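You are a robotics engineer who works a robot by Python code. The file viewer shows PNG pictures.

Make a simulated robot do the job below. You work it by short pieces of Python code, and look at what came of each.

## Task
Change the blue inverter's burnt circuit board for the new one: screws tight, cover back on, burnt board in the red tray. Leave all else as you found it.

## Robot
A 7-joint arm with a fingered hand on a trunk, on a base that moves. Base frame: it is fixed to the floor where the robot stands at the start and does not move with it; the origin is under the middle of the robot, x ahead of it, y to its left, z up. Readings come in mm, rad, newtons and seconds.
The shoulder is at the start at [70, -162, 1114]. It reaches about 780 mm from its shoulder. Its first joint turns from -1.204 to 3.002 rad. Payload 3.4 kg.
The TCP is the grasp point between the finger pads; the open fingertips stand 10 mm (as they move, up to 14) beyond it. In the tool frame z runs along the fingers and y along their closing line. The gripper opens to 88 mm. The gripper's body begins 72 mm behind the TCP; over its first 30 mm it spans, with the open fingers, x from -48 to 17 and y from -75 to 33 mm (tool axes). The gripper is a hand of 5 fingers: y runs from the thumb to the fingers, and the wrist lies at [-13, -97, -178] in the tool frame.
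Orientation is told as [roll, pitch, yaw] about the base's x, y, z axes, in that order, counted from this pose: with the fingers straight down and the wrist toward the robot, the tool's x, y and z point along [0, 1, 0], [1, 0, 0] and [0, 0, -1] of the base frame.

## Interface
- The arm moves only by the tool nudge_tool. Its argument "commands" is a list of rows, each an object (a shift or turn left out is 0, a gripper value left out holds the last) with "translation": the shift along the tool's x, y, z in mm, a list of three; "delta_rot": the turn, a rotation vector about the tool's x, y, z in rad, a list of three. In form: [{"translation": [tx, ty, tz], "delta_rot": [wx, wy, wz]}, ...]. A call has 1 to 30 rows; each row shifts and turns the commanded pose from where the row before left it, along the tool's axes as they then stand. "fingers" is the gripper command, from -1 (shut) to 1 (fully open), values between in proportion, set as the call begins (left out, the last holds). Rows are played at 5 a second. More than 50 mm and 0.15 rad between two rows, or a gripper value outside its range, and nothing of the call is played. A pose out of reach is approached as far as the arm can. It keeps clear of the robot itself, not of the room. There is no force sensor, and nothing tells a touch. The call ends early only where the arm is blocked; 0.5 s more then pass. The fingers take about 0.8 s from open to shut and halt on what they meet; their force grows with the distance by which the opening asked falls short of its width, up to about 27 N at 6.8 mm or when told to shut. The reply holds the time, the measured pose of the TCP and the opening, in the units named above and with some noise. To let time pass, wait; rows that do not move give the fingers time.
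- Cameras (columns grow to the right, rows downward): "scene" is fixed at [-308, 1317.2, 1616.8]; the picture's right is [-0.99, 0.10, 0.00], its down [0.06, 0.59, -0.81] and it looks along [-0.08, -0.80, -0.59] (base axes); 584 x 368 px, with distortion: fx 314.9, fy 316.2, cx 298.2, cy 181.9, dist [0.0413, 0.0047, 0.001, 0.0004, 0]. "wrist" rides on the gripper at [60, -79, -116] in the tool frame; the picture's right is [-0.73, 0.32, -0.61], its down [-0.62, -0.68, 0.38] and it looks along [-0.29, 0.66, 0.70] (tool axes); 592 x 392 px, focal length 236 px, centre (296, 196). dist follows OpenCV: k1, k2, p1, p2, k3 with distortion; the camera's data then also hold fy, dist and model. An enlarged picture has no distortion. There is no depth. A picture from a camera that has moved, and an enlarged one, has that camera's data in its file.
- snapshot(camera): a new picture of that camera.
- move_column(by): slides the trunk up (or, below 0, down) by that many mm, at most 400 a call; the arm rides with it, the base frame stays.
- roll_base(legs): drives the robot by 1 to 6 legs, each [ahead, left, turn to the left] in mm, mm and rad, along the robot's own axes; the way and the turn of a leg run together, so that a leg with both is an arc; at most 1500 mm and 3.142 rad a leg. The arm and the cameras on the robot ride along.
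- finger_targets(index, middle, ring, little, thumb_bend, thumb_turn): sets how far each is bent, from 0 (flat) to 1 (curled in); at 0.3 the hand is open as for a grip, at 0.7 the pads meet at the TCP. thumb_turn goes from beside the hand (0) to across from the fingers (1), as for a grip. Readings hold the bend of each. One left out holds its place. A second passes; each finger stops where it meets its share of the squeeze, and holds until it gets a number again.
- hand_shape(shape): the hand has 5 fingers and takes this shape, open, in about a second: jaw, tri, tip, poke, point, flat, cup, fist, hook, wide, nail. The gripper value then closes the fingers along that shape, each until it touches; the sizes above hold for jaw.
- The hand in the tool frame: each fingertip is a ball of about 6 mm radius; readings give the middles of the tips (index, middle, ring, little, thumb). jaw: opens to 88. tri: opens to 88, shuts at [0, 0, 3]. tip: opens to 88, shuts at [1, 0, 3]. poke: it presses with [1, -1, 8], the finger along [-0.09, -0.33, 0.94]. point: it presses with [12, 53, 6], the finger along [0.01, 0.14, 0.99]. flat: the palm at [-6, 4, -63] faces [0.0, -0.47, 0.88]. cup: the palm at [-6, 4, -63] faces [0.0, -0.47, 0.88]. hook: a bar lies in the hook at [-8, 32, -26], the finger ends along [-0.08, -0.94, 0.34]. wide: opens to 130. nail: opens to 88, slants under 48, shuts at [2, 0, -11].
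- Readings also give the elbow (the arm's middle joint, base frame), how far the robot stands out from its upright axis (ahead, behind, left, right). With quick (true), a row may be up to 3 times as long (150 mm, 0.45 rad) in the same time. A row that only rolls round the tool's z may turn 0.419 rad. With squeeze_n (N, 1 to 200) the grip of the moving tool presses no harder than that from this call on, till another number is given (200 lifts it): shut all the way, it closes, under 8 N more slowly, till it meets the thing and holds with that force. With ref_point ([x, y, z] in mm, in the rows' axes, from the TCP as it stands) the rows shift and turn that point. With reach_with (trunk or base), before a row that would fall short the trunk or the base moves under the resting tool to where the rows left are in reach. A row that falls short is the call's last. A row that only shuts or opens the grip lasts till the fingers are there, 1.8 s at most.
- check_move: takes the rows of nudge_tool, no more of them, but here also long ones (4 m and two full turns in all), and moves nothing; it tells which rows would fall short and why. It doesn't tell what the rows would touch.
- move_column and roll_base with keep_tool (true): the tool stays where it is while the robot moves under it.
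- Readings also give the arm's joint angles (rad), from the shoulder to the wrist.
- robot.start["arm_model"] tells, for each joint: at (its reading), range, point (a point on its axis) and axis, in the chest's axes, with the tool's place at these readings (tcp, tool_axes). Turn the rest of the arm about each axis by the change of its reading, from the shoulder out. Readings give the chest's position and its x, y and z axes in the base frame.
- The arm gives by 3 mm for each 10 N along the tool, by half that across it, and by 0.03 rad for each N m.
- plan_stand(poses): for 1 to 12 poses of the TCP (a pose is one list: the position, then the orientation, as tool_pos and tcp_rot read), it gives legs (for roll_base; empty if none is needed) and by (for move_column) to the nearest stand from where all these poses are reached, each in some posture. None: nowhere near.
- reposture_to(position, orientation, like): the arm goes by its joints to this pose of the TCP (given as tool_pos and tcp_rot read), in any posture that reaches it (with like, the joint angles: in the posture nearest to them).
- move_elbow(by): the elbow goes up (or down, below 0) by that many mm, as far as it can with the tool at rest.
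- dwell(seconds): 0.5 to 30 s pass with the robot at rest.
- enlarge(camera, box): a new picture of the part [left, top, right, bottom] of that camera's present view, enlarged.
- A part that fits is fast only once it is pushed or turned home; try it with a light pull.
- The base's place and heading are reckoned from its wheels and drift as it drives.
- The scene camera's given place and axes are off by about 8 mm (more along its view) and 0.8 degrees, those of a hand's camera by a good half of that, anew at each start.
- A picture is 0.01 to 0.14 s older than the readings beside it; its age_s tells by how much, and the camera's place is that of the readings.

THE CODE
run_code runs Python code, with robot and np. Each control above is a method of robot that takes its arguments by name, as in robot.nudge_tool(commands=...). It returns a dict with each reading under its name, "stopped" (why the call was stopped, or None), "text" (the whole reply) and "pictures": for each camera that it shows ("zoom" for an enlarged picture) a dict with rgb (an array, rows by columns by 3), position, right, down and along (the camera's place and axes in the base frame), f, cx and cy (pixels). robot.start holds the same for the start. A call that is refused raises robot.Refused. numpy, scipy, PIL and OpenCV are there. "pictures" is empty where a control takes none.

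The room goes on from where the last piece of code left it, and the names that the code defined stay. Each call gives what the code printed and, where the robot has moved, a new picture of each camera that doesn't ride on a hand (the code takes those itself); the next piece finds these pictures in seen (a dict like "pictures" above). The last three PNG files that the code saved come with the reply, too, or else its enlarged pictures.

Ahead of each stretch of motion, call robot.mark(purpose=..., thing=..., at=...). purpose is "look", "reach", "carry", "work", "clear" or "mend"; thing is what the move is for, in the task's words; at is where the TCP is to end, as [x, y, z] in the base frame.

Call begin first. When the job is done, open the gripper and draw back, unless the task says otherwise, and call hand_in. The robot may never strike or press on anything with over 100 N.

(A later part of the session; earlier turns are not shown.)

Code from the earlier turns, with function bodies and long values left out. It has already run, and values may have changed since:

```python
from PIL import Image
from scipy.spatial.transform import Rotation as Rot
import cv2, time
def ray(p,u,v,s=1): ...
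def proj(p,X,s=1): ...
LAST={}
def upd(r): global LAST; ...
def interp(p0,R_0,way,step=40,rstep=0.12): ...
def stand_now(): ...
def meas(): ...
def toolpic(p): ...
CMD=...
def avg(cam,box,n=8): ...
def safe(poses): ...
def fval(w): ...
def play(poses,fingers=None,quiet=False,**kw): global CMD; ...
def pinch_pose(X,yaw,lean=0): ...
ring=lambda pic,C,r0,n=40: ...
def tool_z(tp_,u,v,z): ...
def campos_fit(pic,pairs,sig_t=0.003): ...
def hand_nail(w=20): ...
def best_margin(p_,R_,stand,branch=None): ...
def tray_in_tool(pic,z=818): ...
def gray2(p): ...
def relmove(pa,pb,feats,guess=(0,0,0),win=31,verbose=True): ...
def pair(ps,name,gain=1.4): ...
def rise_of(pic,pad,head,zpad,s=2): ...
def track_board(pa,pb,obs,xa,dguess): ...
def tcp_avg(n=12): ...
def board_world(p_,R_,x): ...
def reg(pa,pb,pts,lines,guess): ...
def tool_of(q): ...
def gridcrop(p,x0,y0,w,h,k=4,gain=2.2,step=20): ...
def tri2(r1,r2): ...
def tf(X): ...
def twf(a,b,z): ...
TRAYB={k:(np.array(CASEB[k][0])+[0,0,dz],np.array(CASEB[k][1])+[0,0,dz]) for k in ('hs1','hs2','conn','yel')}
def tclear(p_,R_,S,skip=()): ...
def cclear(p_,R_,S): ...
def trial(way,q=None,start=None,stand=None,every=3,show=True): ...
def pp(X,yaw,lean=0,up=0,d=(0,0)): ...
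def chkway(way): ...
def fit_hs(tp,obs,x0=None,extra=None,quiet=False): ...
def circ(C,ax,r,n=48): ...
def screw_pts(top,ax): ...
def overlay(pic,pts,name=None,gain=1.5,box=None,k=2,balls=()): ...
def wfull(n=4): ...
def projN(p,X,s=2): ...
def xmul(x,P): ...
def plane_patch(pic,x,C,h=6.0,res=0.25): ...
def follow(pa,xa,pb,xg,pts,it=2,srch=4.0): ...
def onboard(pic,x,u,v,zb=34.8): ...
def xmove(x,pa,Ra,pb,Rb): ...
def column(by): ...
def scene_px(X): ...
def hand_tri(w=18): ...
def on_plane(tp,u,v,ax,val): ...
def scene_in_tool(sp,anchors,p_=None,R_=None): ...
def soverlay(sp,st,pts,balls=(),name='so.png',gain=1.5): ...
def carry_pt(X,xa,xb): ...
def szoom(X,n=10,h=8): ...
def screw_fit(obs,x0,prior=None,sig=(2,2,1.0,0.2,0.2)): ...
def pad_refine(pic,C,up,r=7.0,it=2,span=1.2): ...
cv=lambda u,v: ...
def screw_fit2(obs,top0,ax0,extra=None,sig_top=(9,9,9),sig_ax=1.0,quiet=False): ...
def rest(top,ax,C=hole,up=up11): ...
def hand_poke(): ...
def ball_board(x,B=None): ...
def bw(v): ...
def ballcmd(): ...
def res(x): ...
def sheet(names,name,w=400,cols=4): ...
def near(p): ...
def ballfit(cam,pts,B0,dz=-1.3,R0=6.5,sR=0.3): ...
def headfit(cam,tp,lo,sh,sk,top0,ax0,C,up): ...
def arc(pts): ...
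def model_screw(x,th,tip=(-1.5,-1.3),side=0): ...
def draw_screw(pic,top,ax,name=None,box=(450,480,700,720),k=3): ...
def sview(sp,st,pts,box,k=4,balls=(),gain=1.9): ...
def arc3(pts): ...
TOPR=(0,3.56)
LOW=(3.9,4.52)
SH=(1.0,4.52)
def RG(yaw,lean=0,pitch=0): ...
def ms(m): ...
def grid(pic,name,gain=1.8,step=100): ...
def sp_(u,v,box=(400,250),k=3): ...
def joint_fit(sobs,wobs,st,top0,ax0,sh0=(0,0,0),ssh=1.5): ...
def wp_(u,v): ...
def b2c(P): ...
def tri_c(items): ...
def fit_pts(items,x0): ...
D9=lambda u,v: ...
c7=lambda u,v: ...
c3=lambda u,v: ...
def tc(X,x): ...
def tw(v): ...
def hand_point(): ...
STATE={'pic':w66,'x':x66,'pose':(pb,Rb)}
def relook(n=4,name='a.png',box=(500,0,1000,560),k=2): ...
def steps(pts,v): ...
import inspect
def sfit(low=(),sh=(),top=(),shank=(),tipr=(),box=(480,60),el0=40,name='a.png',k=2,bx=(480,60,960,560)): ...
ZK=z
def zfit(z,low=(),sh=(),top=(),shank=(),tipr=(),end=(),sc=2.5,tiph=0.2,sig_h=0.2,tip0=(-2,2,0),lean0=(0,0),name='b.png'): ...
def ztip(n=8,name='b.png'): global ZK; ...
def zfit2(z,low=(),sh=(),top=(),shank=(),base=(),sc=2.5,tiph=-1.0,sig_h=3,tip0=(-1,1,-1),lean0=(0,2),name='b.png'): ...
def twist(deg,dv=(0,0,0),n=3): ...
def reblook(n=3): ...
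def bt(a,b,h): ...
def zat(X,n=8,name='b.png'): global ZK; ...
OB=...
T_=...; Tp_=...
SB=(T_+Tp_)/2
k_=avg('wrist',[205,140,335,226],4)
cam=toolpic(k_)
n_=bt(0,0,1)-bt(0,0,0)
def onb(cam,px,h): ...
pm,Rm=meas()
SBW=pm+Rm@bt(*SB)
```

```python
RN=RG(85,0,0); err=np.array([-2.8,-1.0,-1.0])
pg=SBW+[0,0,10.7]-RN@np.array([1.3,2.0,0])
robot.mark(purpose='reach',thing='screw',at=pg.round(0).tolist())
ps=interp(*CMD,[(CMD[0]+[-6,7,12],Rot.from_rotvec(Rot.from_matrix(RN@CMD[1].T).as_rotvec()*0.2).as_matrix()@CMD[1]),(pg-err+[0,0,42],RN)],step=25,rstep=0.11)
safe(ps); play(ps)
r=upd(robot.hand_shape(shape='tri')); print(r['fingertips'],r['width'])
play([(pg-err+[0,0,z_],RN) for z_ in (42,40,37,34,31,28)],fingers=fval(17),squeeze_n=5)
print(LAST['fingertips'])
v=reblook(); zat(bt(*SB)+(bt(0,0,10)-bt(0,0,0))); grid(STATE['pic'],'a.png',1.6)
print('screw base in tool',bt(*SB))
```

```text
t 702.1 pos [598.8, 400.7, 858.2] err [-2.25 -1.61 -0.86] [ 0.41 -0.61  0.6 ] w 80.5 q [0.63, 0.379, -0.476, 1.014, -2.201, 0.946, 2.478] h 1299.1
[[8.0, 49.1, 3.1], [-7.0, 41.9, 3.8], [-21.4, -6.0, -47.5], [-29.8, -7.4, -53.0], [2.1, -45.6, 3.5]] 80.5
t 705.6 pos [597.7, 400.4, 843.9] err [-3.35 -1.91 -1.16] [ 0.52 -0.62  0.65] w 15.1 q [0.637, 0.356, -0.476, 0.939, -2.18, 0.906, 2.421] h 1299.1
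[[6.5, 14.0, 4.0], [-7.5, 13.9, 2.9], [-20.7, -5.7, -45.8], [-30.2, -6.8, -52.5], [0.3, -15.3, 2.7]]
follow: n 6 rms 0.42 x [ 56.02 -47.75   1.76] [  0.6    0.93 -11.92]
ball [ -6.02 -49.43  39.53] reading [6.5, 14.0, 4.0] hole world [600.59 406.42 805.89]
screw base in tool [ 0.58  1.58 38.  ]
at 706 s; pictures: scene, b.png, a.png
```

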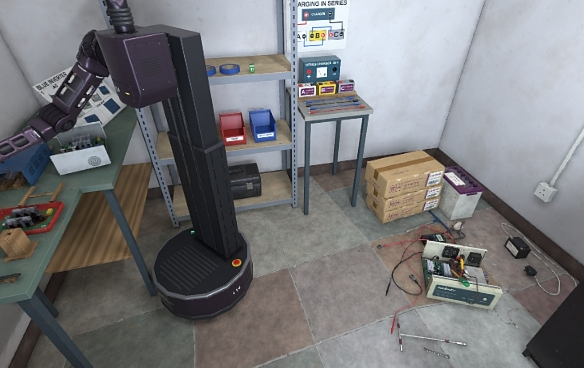

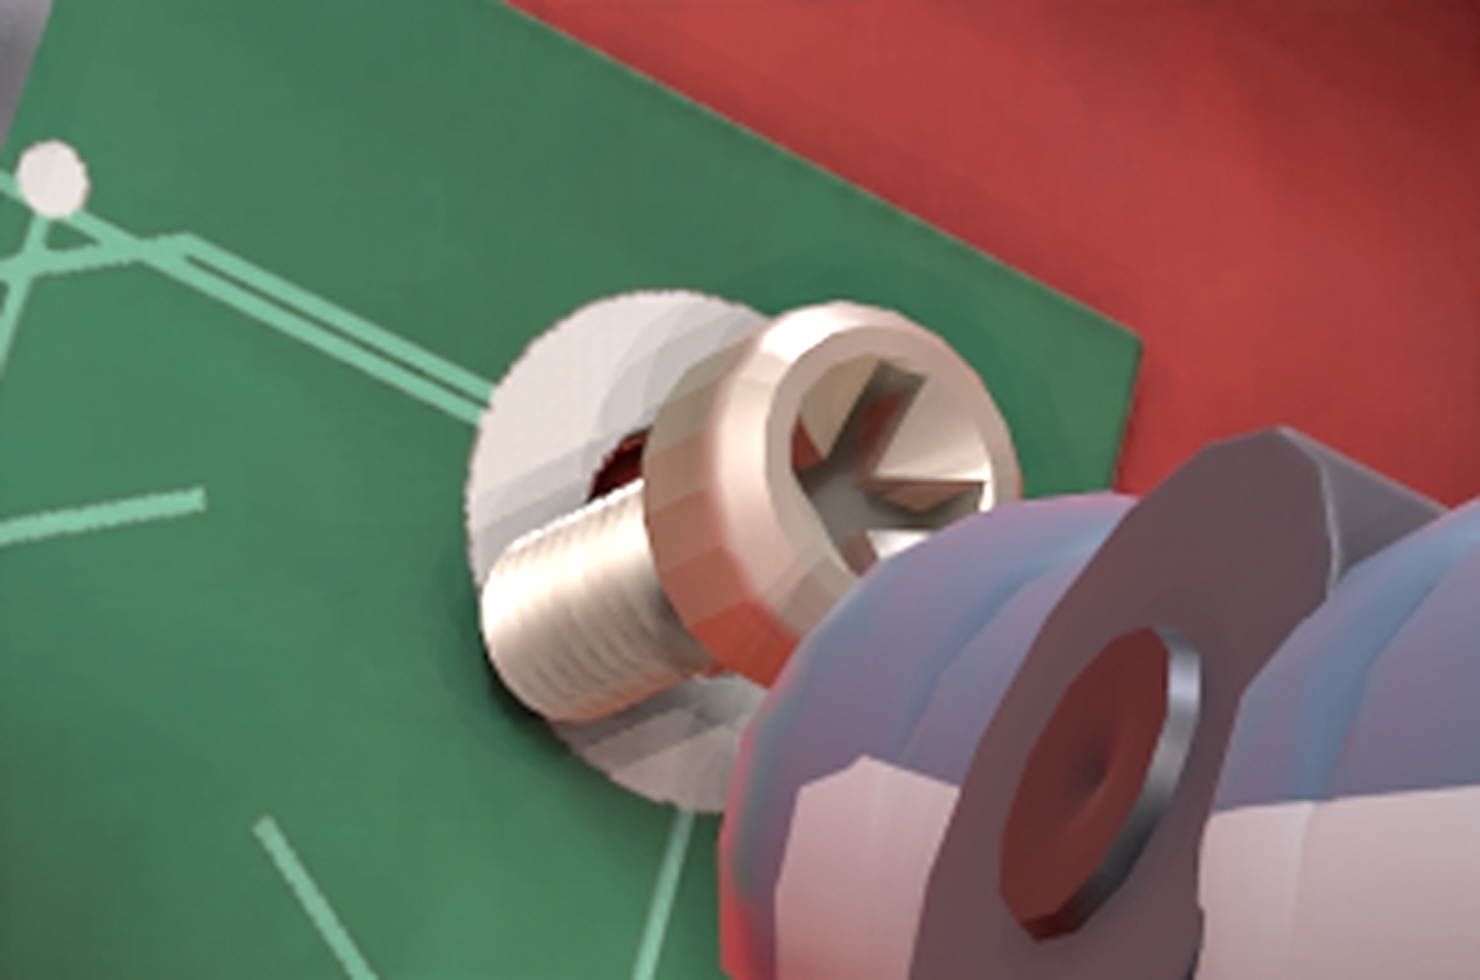

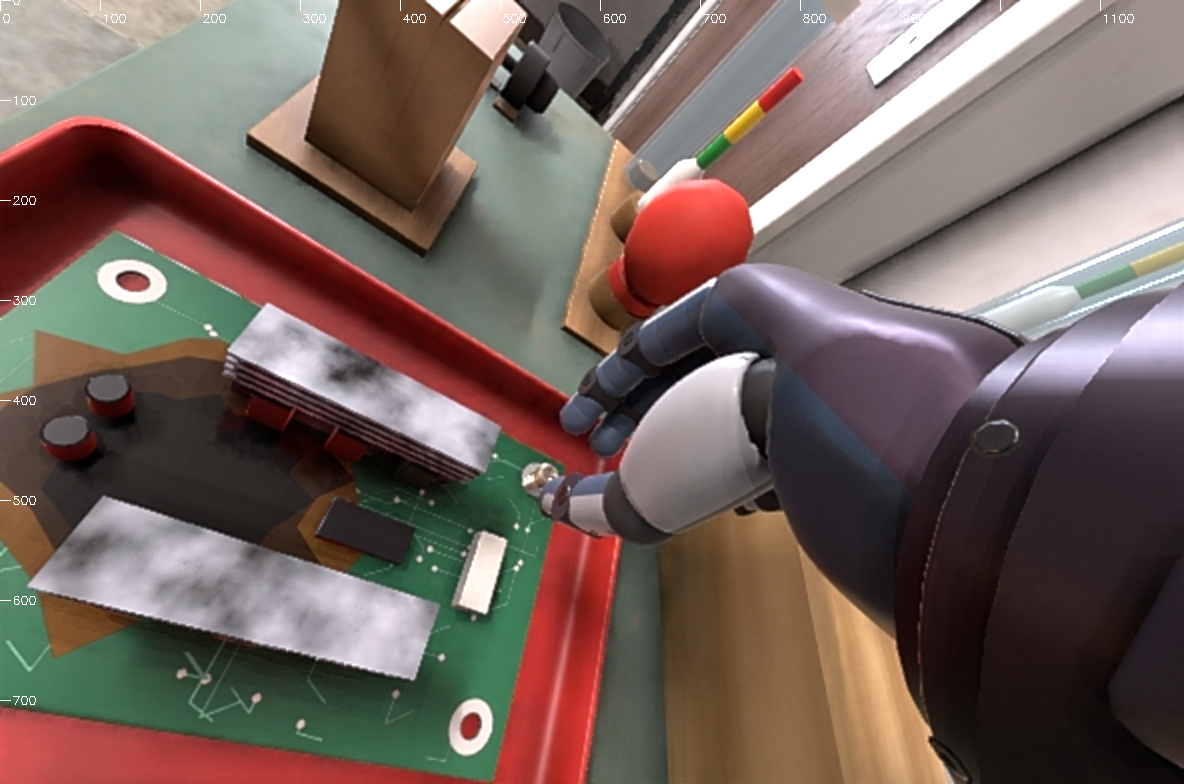

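```python
def at_depth(z):
    b0=bt(*SB); n=bt(0,0,1)-bt(0,0,0); s=(z-b0[2])/n[2]; return b0+n*s,s
q_,s_=at_depth(10.7); print(q_,s_)
dl=CMD[1]@np.array([q_[0]-1.1,q_[1]-1.7,0]); print(dl)
C0=CMD[0].copy()
play([(C0+dl*f_+[0,0,-12.5*f_],RN) for f_ in (0.25,0.5,0.75,1)],fingers=fval(12.5))
print(LAST['fingertips'])
v=reblook(); print(at_depth(10.7))
k_=avg('wrist',[250,195,330,255],4)
n_=bt(0,0,1)-bt(0,0,0); ft=np.array(LAST['fingertips'])+[1.3,0,-1.3]
overlay(k_,screw_pts(bt(*SB)+n_*15.78,n_),'a.png',1.8,None,1,[(ft[0],5.65),(ft[1],5.65),(ft[4],7.2)]);
```

```text
[ 0.17  1.91 10.7 ] 27.305286616144848
[0.95 0.13 0.  ]
t 706.6 pos [598.2, 401.2, 832.2] err [-3.8  -1.24 -0.36] [ 0.52 -0.62  0.65] w 12.0 q [0.644, 0.339, -0.475, 0.871, -2.159, 0.873, 2.367] h 1299.1
[[7.9, 12.2, 3.1], [-6.6, 12.4, 2.9], [-19.6, -6.0, -46.9], [-30.2, -6.8, -52.5], [0.1, -11.6, 2.4]]
follow: n 6 rms 0.36 x [ 56.33 -47.04 -10.45] [  0.6    0.94 -11.93]
ball [ -5.64 -48.77  27.32] reading [7.9, 12.2, 3.1] hole world [600.69 407.85 806.39]
(array([ 0.68,  2.48, 10.7 ]), np.float64(15.102726616369221))
at 707 s; pictures: scene, a.png
```

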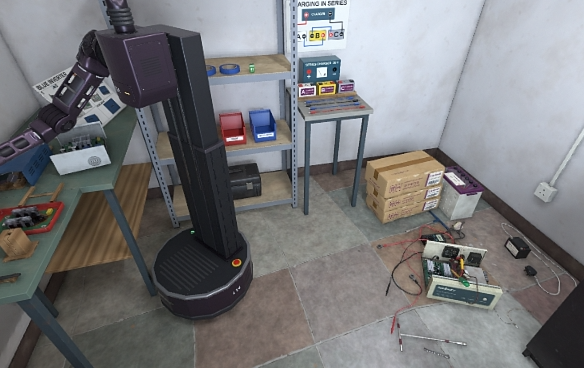

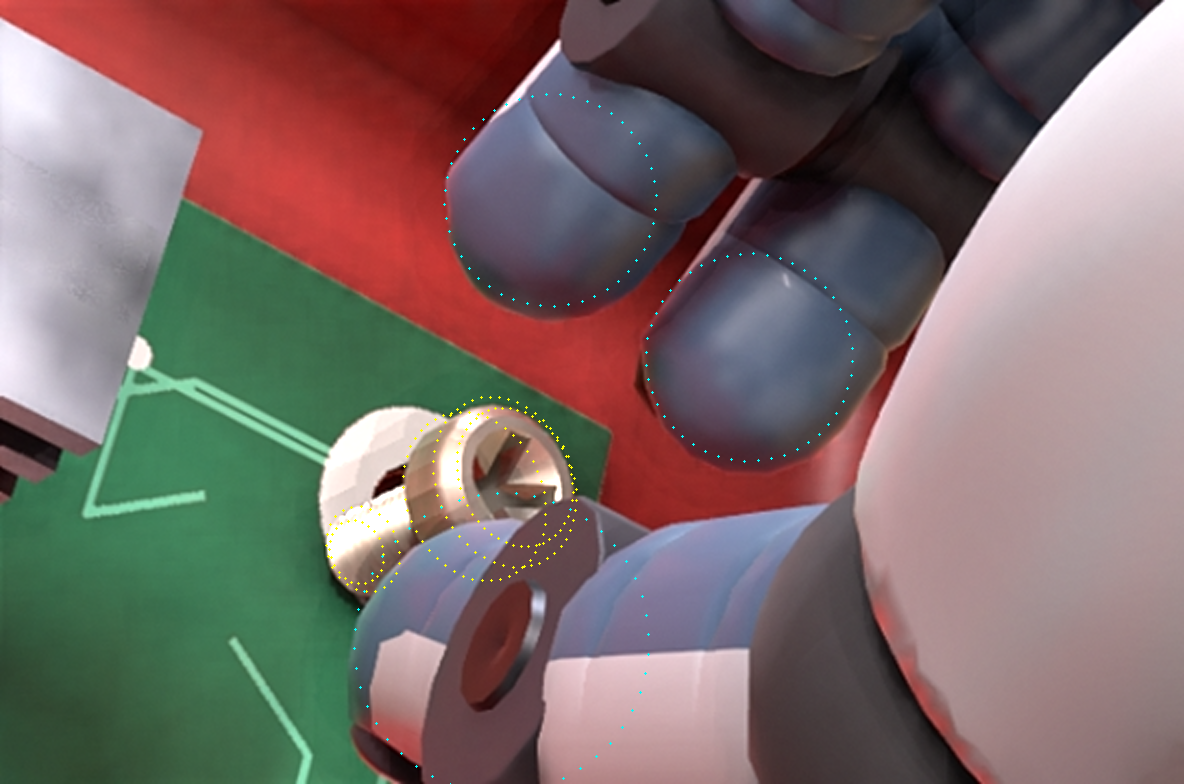

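```python
column(-15)
v=reblook(); print(bt(*SB))
def cagepic(name='a.png',model=True):
    k_=avg('wrist',[250,195,330,255],4); n_=bt(0,0,1)-bt(0,0,0); ft=np.array(LAST['fingertips'])+[1.3,0,-1.3]
    overlay(k_,screw_pts(bt(*SB)+n_*15.78,n_) if model else [],name,1.8,None,1,[(ft[0],5.65),(ft[1],5.65),(ft[4],7.2)] if model else []); return k_
k_=cagepic()
```

```text
col t 707.5 [599.4 402.1 816.7] err [-2.6  -0.34 -0.86] [0.646, 0.33, -0.464, 0.855, -2.164, 0.871, 2.353] 1285.3 None
follow: n 3 rms 0.21 x [ 56.46 -47.07 -25.61] [  0.5    0.93 -11.97]
ball [ -5.2  -48.83  12.  ] reading [7.9, 12.2, 3.1] hole world [601.57 408.66 806.13]
[ 1.06  2.36 10.55]
at 707 s; pictures: scene, a.png
```

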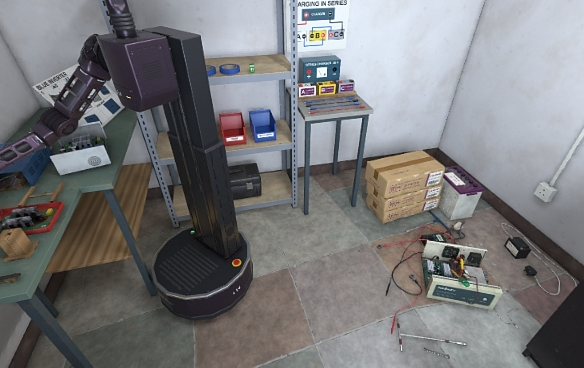

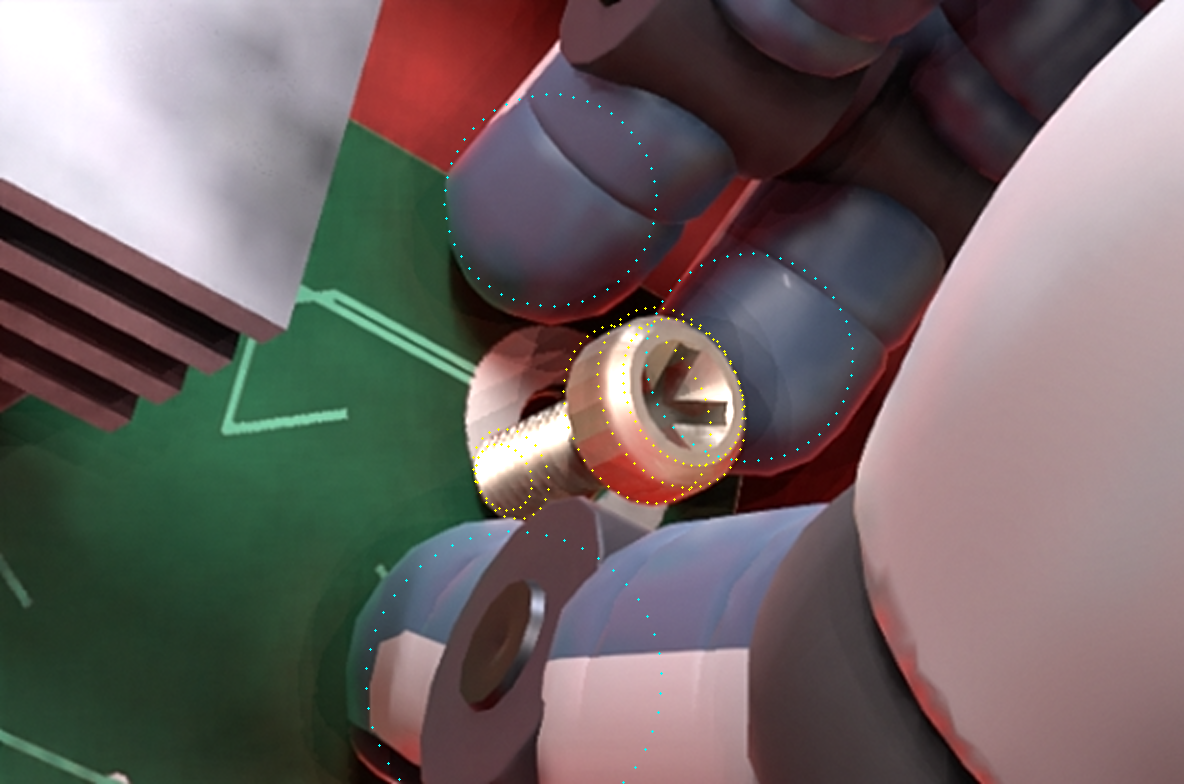

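```python
play([(CMD[0],CMD[1])]*3,fingers=fval(4.3),squeeze_n=4)
print(LAST['fingertips'],LAST['width'])
v=reblook(); print(bt(*SB)); k_=cagepic()
```

```text
t 709.2 pos [599.3, 402.3, 816.6] err [-2.7  -0.14 -0.96] [ 0.41 -0.61  0.65] w 4.5 q [0.646, 0.33, -0.464, 0.855, -2.162, 0.871, 2.353] h 1285.4
[[6.5, 5.0, 3.1], [-7.1, 7.2, 2.1], [-21.2, -5.9, -51.0], [-30.0, -6.5, -55.7], [-0.3, -4.5, 1.3]] 4.5
follow: n 4 rms 0.34 x [ 56.49 -47.33 -26.04] [  0.51   0.93 -11.98]
ball [ -5.09 -49.07  11.57] reading [6.5, 5.0, 3.1] hole world [601.41 408.61 806.46]
[ 1.1   2.1  10.12]
at 709 s; pictures: scene, a.png
```

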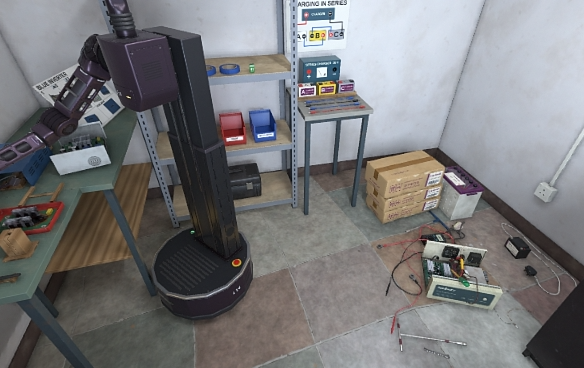

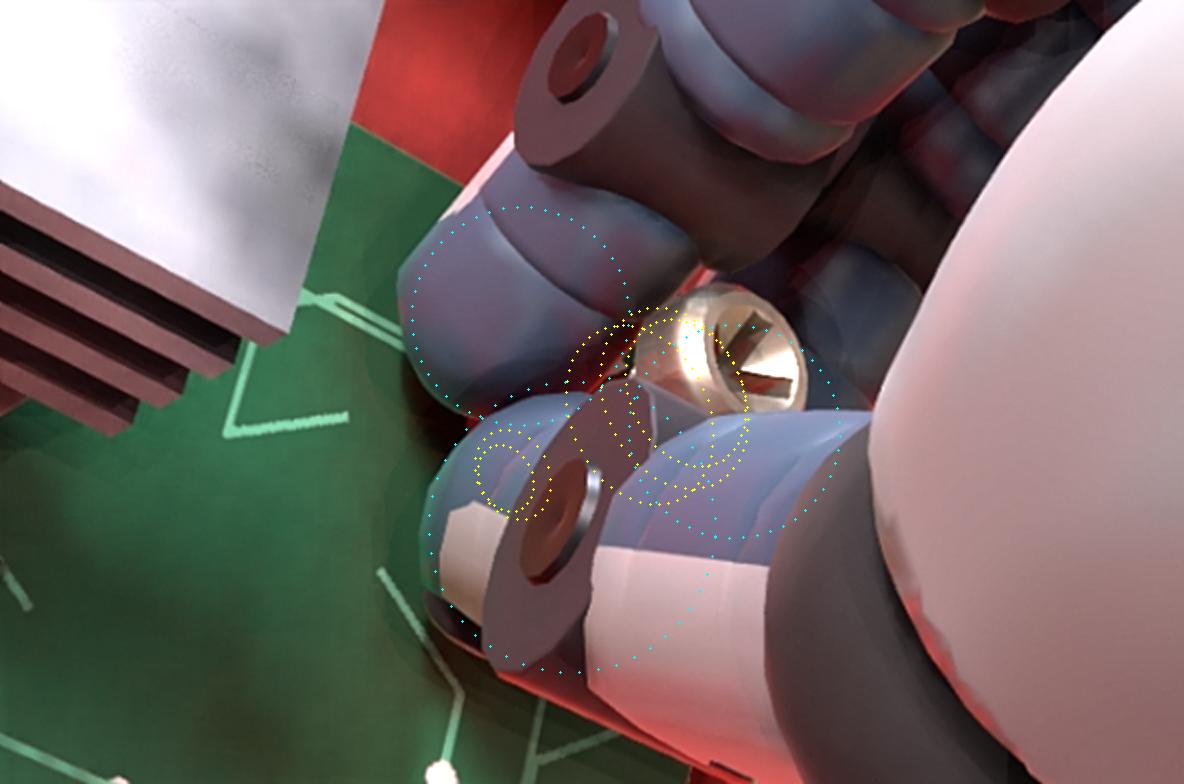

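```python
STATE['k']=k_
def headzoom(X=(0,4,-7),n=8,name='b.png'):
    zat(np.array(X,float),n,name)
headzoom()
```

```text
at 709 s; pictures: b.png
```

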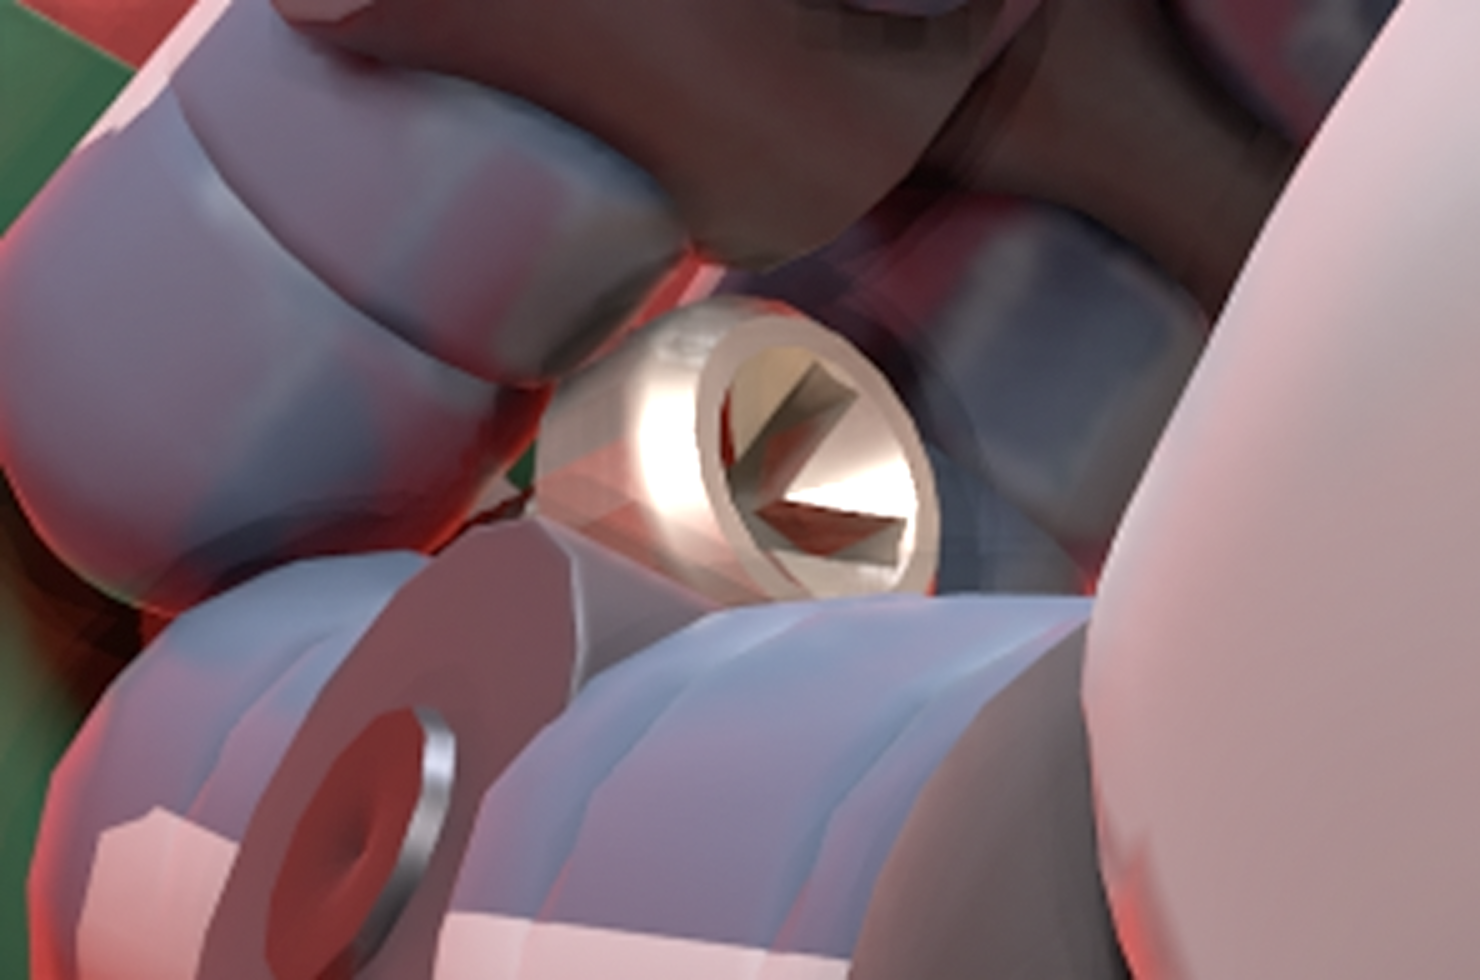

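```python
def hfit(z,low=(),sh=(),top=(),shank=(),tipr=(),sc=2.5,top0=(0,4,-7),ax0=(0,0.15,-1),sig=(1.0,2,1.5),name='a.png',extra=None):
    cam=toolpic(z); P=lambda q:((q[0]+0.5)/sc*2-0.5,(q[1]+0.5)/sc*2-0.5)
    obs=[(cam,LOW,P(q),4) for q in low]+[(cam,SH,P(q),5) for q in sh]+[(cam,TOPR,P(q),3) for q in top]+[(cam,'shank',P(q),5) for q in shank]+[(cam,(15.1,2.45),P(q),5) for q in tipr]
    t,a=screw_fit2(obs,np.array(top0,float),ax0,sig_top=sig,extra=extra)
    print('tilt x %.1f y %.1f'%(np.degrees(np.arcsin(a[0])),np.degrees(np.arcsin(a[1]))))
    pts=np.vstack([circ(t,a,3.56),circ(t-a,a,4.52),circ(t-a*3.9,a,4.52),circ(t-a*15.1,a,2.5,24)])
    im=np.ascontiguousarray(cv2.resize(np.clip(255*(z['rgb']/255*1.5)**0.8,0,255).astype(np.uint8),None,fx=sc,fy=sc,interpolation=cv2.INTER_CUBIC))
    for X in pts:
        u,w=(proj(cam,X,1)+0.5)*sc-0.5; cv2.circle(im,(int(round(u)),int(round(w))),2,(255,255,0),-1)
    if name: Image.fromarray(im).save(name)
    return t,a
t_,a_=hfit(ZK,low=[(560,378),(541,420),(535,470),(540,510)],sh=[(725,298),(680,312),(645,365),(637,430),(648,495),(675,552)],top=[(770,316),(725,332),(700,380),(696,440),(708,500),(735,555),(765,592),(815,328),(865,365),(912,430),(936,500),(936,570)])
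```

```text
top [-0.18  3.77 -9.36] axis [-0.06  0.1  -0.99] tip [0.8  2.18 6.3 ] res [-0.8 -0.7 -0.6 -0.1  0.8  0.6  0.9  1.1  1.3  2.  -0.6 -1.1 -0.2 -0.1 -0.6 -0.8 -0.8  0.1  0.4 -0.  -0.5 -1.1 -0.2 -0.1 -1.6 -0.   0.1]
tilt x -3.6 y 5.8
at 709 s; pictures: a.png
```

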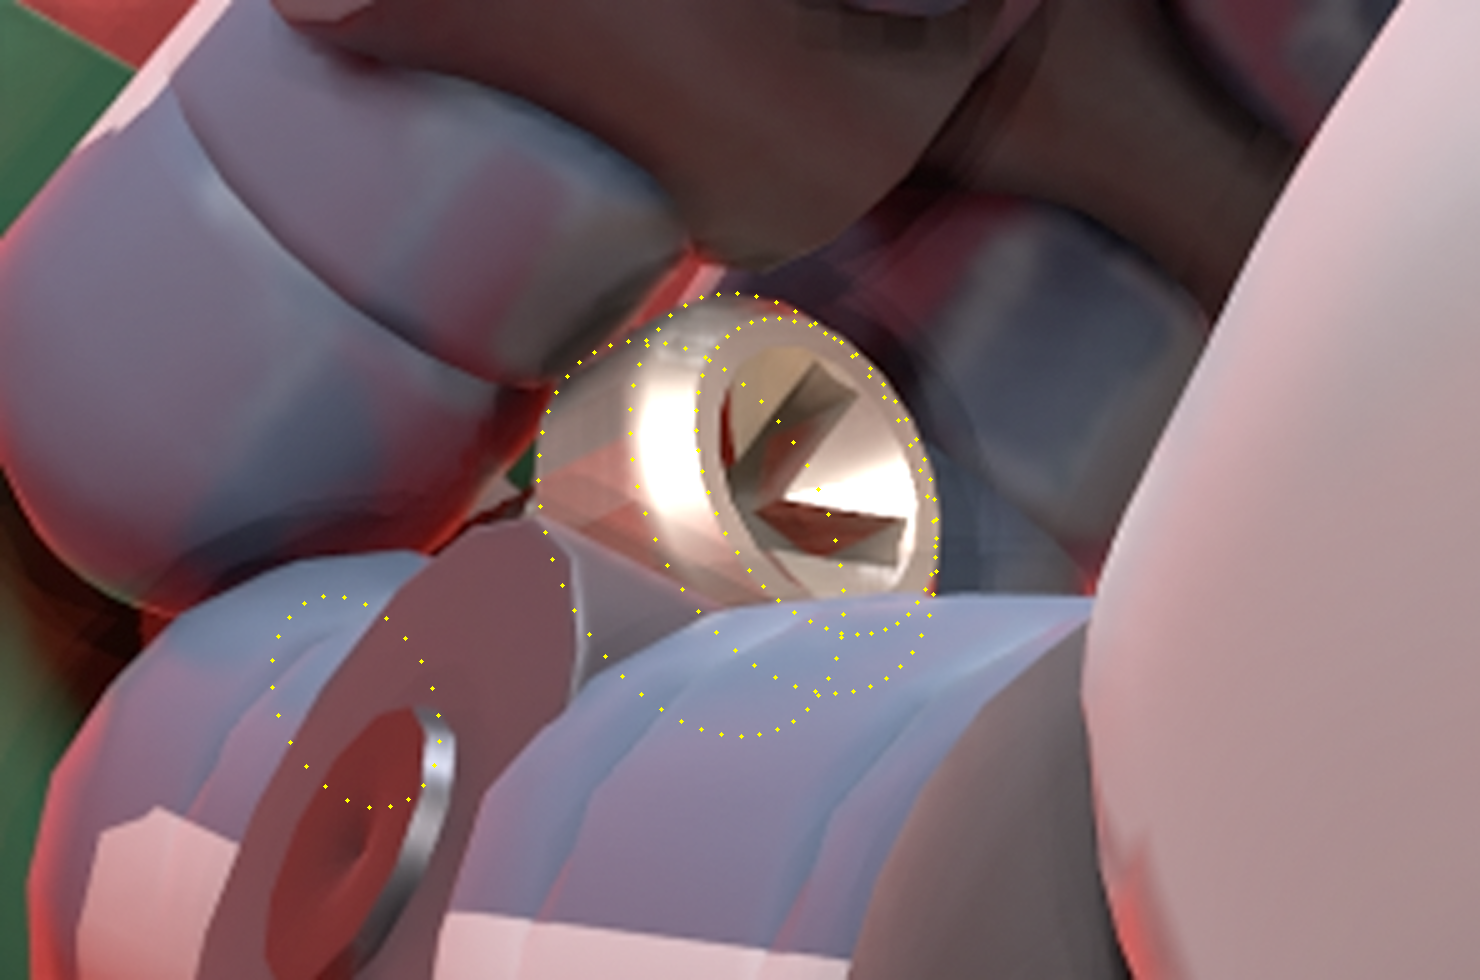

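```python
robot.mark(purpose='carry',thing='screw',at=[623,-153,836])
C0=CMD[0].copy()
play([(C0+[0,0,z_],RN) for z_ in (1,2,3,3)],fingers=fval(7.4))
print(LAST['fingertips'],LAST['width'])
v=reblook(); print(bt(*SB)); k_=cagepic(); headzoom((0,3,-3))
```

```text
t 710.5 pos [598.1, 402.0, 818.3] err [-3.9  -0.44 -2.26] [ 0.41 -0.61  0.65] w 7.2 q [0.644, 0.333, -0.466, 0.871, -2.169, 0.876, 2.367] h 1285.4
[[6.9, 9.8, 2.7], [-6.3, 10.0, 2.7], [-21.8, -6.2, -46.5], [-31.1, -8.0, -53.4], [0.4, -10.2, 1.5]] 7.2
follow: n 4 rms 0.31 x [ 55.96 -47.95 -23.48] [  0.5    0.93 -11.98]
ball [ -5.53 -49.77  14.13] reading [6.9, 9.8, 2.7] hole world [600.72 407.68 805.6 ]
[ 0.57  1.49 12.68]
at 710 s; pictures: scene, a.png, b.png
```

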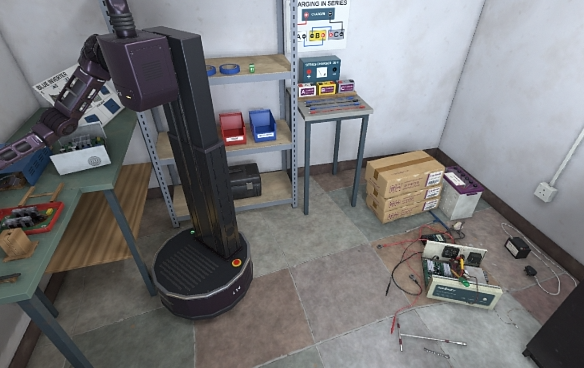

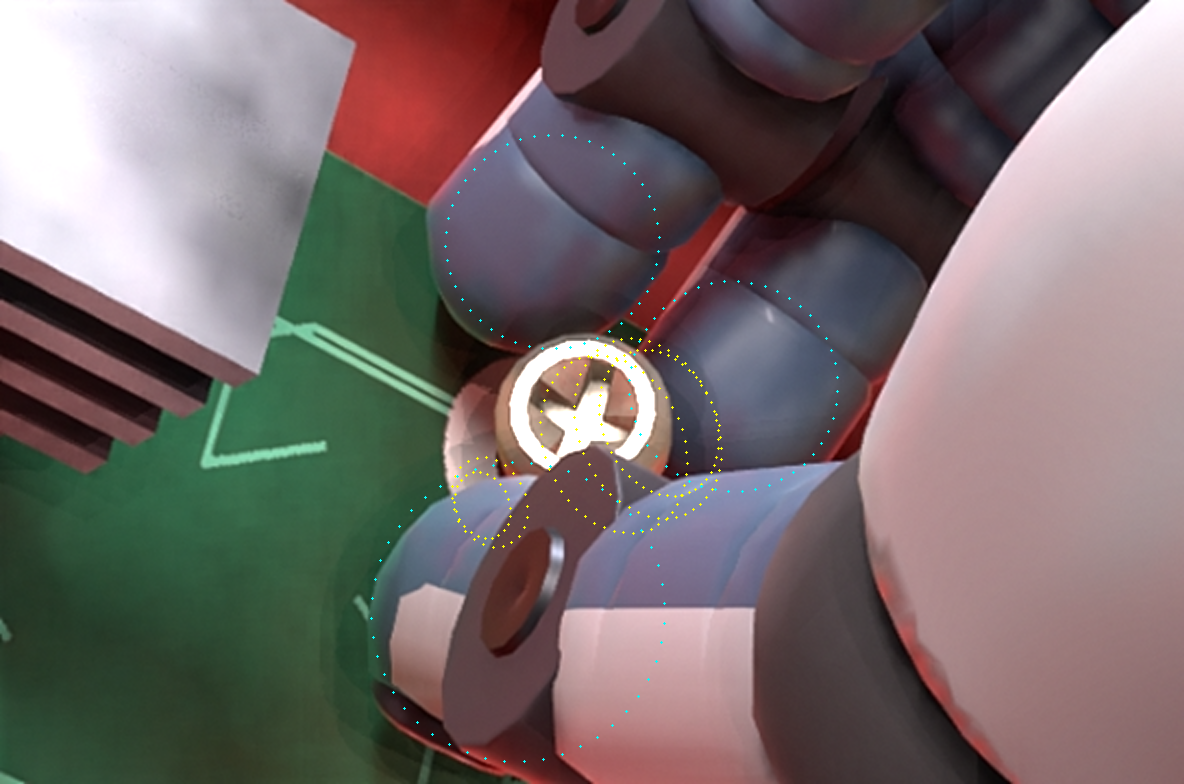

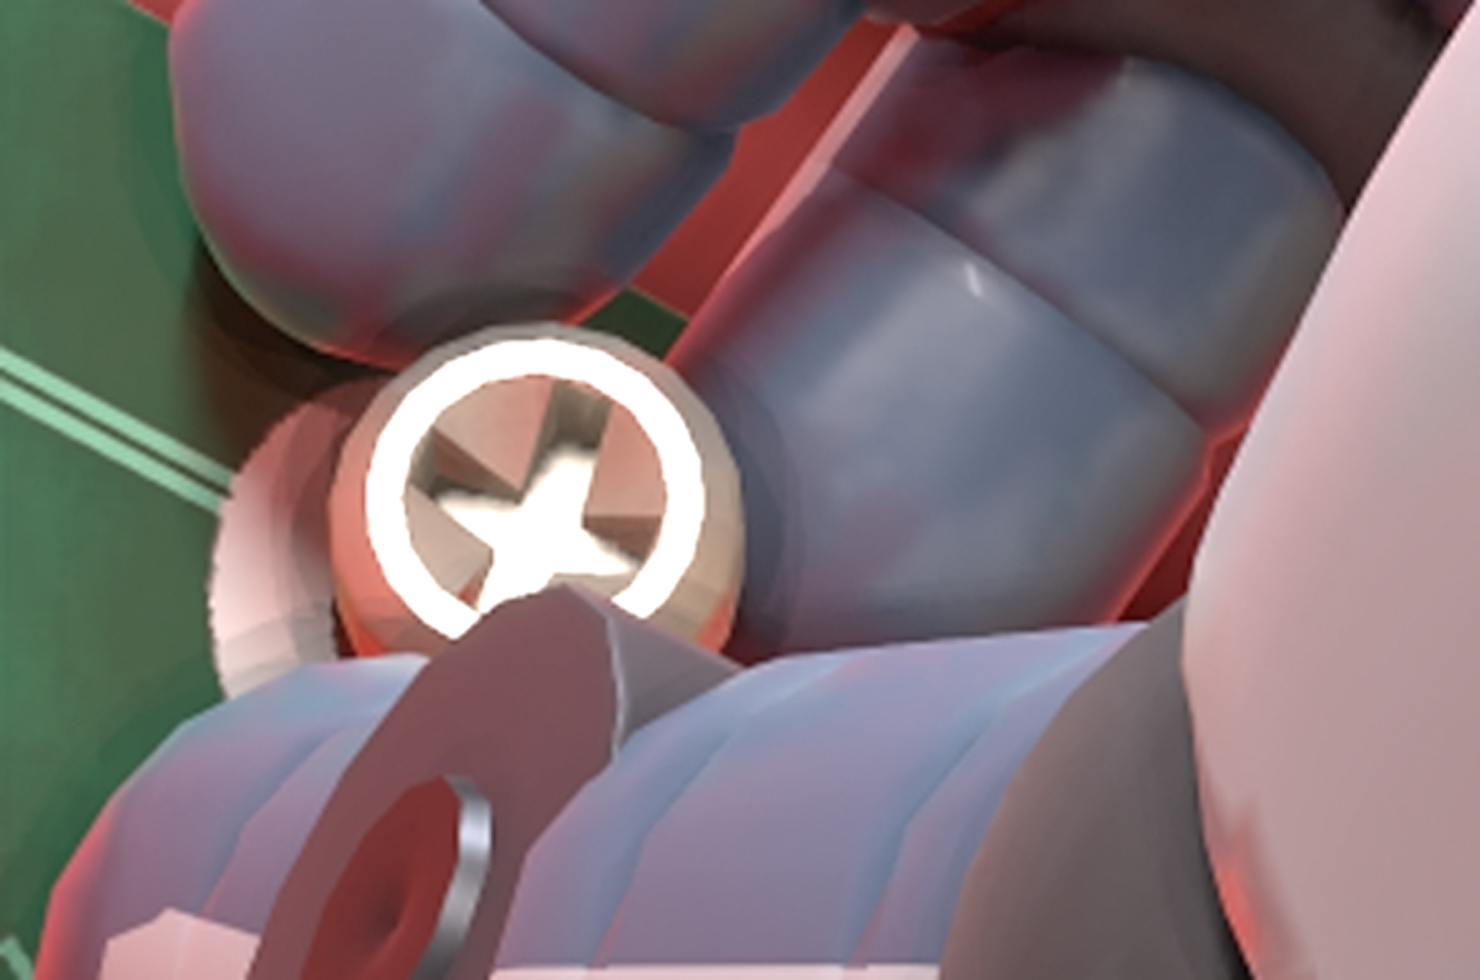

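```python
t_,a_=hfit(ZK,low=[(338,610),(355,655),(738,620)],sh=[(332,530),(350,450),(400,378),(470,335),(550,322),(640,348),(705,405),(742,490),(746,550)],top=[(365,500),(380,430),(430,370),(500,340),(570,340),(640,375),(690,440),(705,510),(690,575),(650,622),(390,580),(440,630)],top0=(2,1,-1),ax0=(0.4,-0.5,-0.75),sig=(3,3,3))
print('board frame top',tc(t_,STATE['x']),'tip',tc(t_-a_*15.78,STATE['x']), 'hole in tool',bt(0,0,0))
for h in (-1.5,-0.5,0.5,1.2):
    t2,a2=hfit(ZK,low=[(338,610),(355,655),(738,620)],sh=[(332,530),(350,450),(400,378),(470,335),(550,322),(640,348),(705,405),(742,490),(746,550)],top=[(365,500),(380,430),(430,370),(500,340),(570,340),(640,375),(690,440),(705,510),(690,575),(650,622),(390,580),(440,630)],top0=(2,1,-1),ax0=(0.4,-0.5,-0.75),sig=(9,9,9),extra=lambda t,a:[(tc(t-a*15.78,STATE['x'])[2]-h)/0.05],name=None)
    print(h,'top',tc(t2,STATE['x']),'tip',tc(t2-a2*15.78,STATE['x']))
```

```text
top [ 4.86 -1.28 -3.97] axis [ 0.53 -0.26 -0.81] tip [-3.49  2.82  8.78] res [ 0.5  0.4 -0.   1.1  1.8  1.5  1.1  0.8  0.9  1.1  0.8 -0.  -1.  -1.6 -1.8 -1.5 -1.2  0.1  0.5 -0.3 -1.4 -1.2 -0.1  0.2  1.  -0.8 -1.  -0.  -0.3]
tilt x 31.9 y -15.1
board frame top [-8.5   5.57 16.55] tip [0.73 3.2  3.97] hole in tool [-2.05  5.76 12.77]
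top [2.56 2.44 1.17] axis [ 0.47 -0.3  -0.83] tip [-4.8  7.2 14.3] res [-0.7 -1.5 -3.8 -0.3  1.   1.3  1.1  0.6  0.3 -0.1 -0.8 -1.7 -3.1 -3.2 -2.8 -2.3 -2.1 -1.3 -1.2 -1.9 -2.7 -2.  -2.3 -1.5  0.1  0.2  0.2 -0.1 -0.2  0.6]
tilt x 27.8 y -17.6
-1.5 top [-5.39  2.37 11.49] tip [ 3.01 -0.85 -1.47]
top [2.99 1.74 0.2 ] axis [ 0.47 -0.3  -0.83] tip [-4.5   6.4  13.29] res [-0.5 -1.2 -3.2 -0.   1.2  1.4  1.2  0.7  0.4  0.1 -0.5 -1.4 -2.7 -2.9 -2.6 -2.1 -1.9 -1.  -0.9 -1.6 -2.4 -1.8 -1.9 -1.1  0.1  0.1  0.1 -0.1 -0.2  0.5]
tilt x 28.3 y -17.2
-0.5 top [-5.98  2.97 12.44] tip [ 2.54 -0.13 -0.48]
top [ 3.41  1.05 -0.75] axis [ 0.48 -0.29 -0.83] tip [-4.24  5.61 12.28] res [-0.2 -0.8 -2.5  0.2  1.3  1.5  1.2  0.8  0.5  0.3 -0.2 -1.1 -2.4 -2.6 -2.4 -1.9 -1.7 -0.8 -0.5 -1.3 -2.1 -1.6 -1.5 -0.8  0.2  0.   0.  -0.  -0.2  0.4]
tilt x 29.0 y -16.8
0.5 top [-6.55  3.57 13.38] tip [2.1  0.6  0.52]
top [ 3.71  0.57 -1.41] axis [ 0.49 -0.28 -0.82] tip [-4.06  5.05 11.57] res [-0.  -0.6 -2.1  0.4  1.4  1.5  1.2  0.8  0.6  0.5 -0.  -0.9 -2.1 -2.4 -2.3 -1.8 -1.6 -0.6 -0.3 -1.1 -1.9 -1.4 -1.2 -0.6  0.2 -0.  -0.  -0.  -0.3  0.3]
tilt x 29.5 y -16.5
1.2 top [-6.95  3.98 14.03] tip [1.8  1.11 1.21]
at 710 s; pictures: a.png
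```

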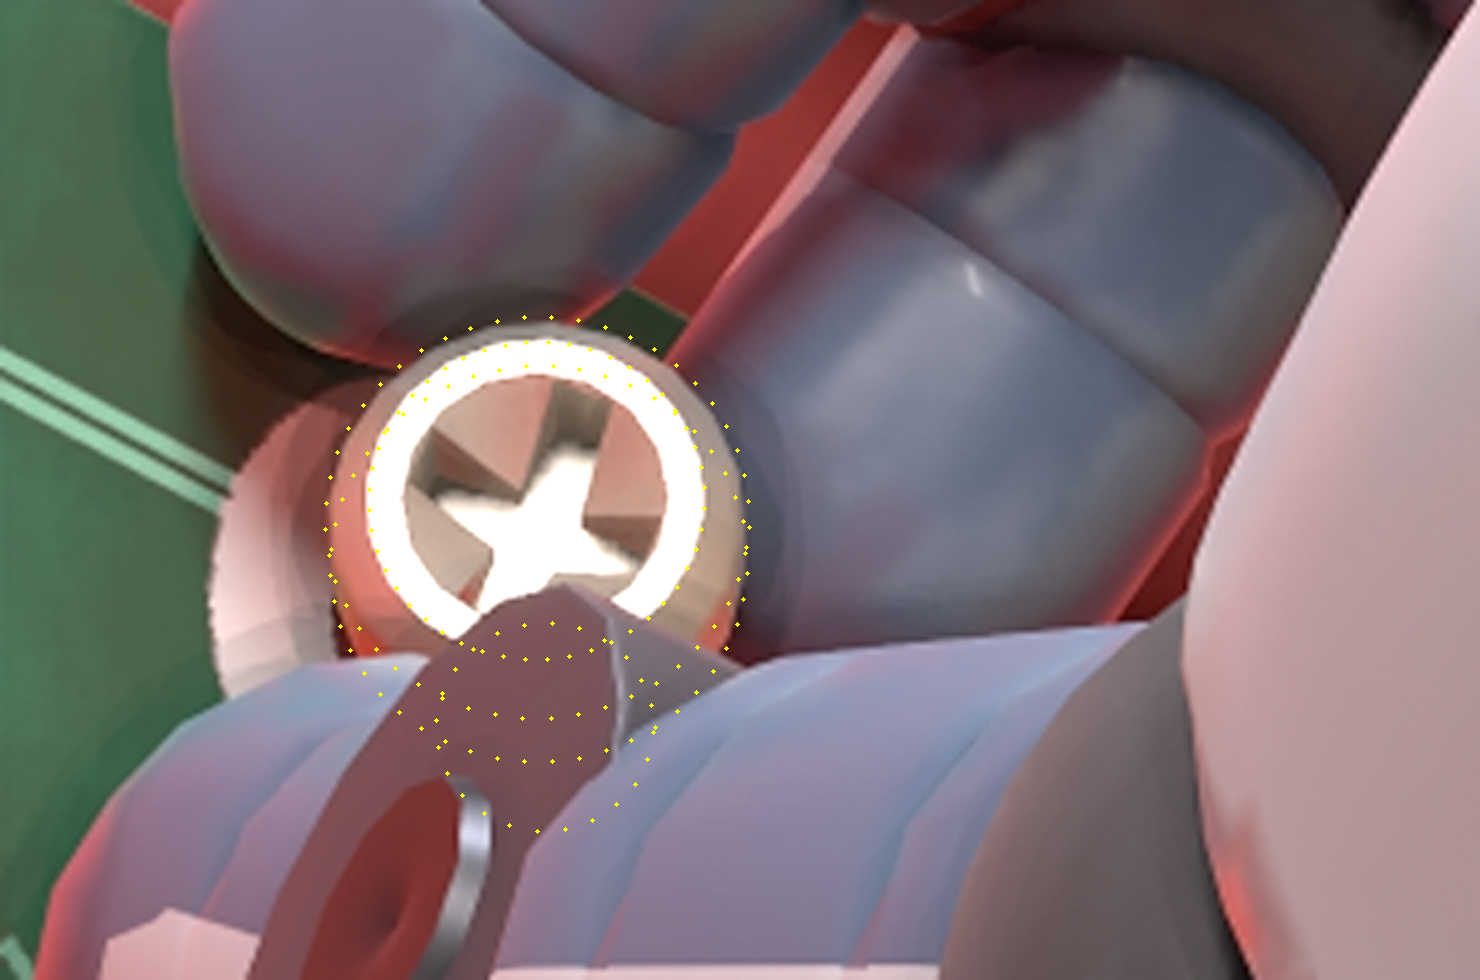

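```python
robot.mark(purpose='mend',thing='screw',at=[602,406,819])
C0=CMD[0].copy(); tgt=bt(0.8,0.2,0); dl=RN@np.array([tgt[0]-1.55,tgt[1]-1.9,0]); print(dl)
play([(C0+dl*f_+[0,0,z_],RN) for f_,z_ in ((0.2,0.5),(0.4,0.9),(0.6,1.1),(0.8,1.1),(1,1.1))])
print(LAST['fingertips'],LAST['width'])
v=reblook(); print('hole in tool',bt(0,0,0)); headzoom((0,3,-1))
```

```text
[4.74 3.43 0.  ]
t 711.8 pos [602.9, 404.5, 821.1] err [-3.84 -1.37 -0.56] [ 0.52 -0.62  0.65] w 7.2 q [0.67, 0.323, -0.464, 0.829, -2.159, 0.874, 2.342] h 1285.4
[[6.9, 9.8, 2.7], [-6.3, 10.0, 2.7], [-20.6, -6.0, -46.4], [-31.3, -7.4, -52.4], [0.4, -10.2, 1.5]] 7.2
follow: n 5 rms 0.32 x [ 60.22 -51.59 -21.25] [  0.62   0.95 -12.  ]
ball [ -0.6  -52.44  16.68] reading [6.9, 9.8, 2.7] hole world [600.99 406.87 805.99]
hole in tool [ 2.23  2.07 15.11]
at 712 s; pictures: scene, b.png
```

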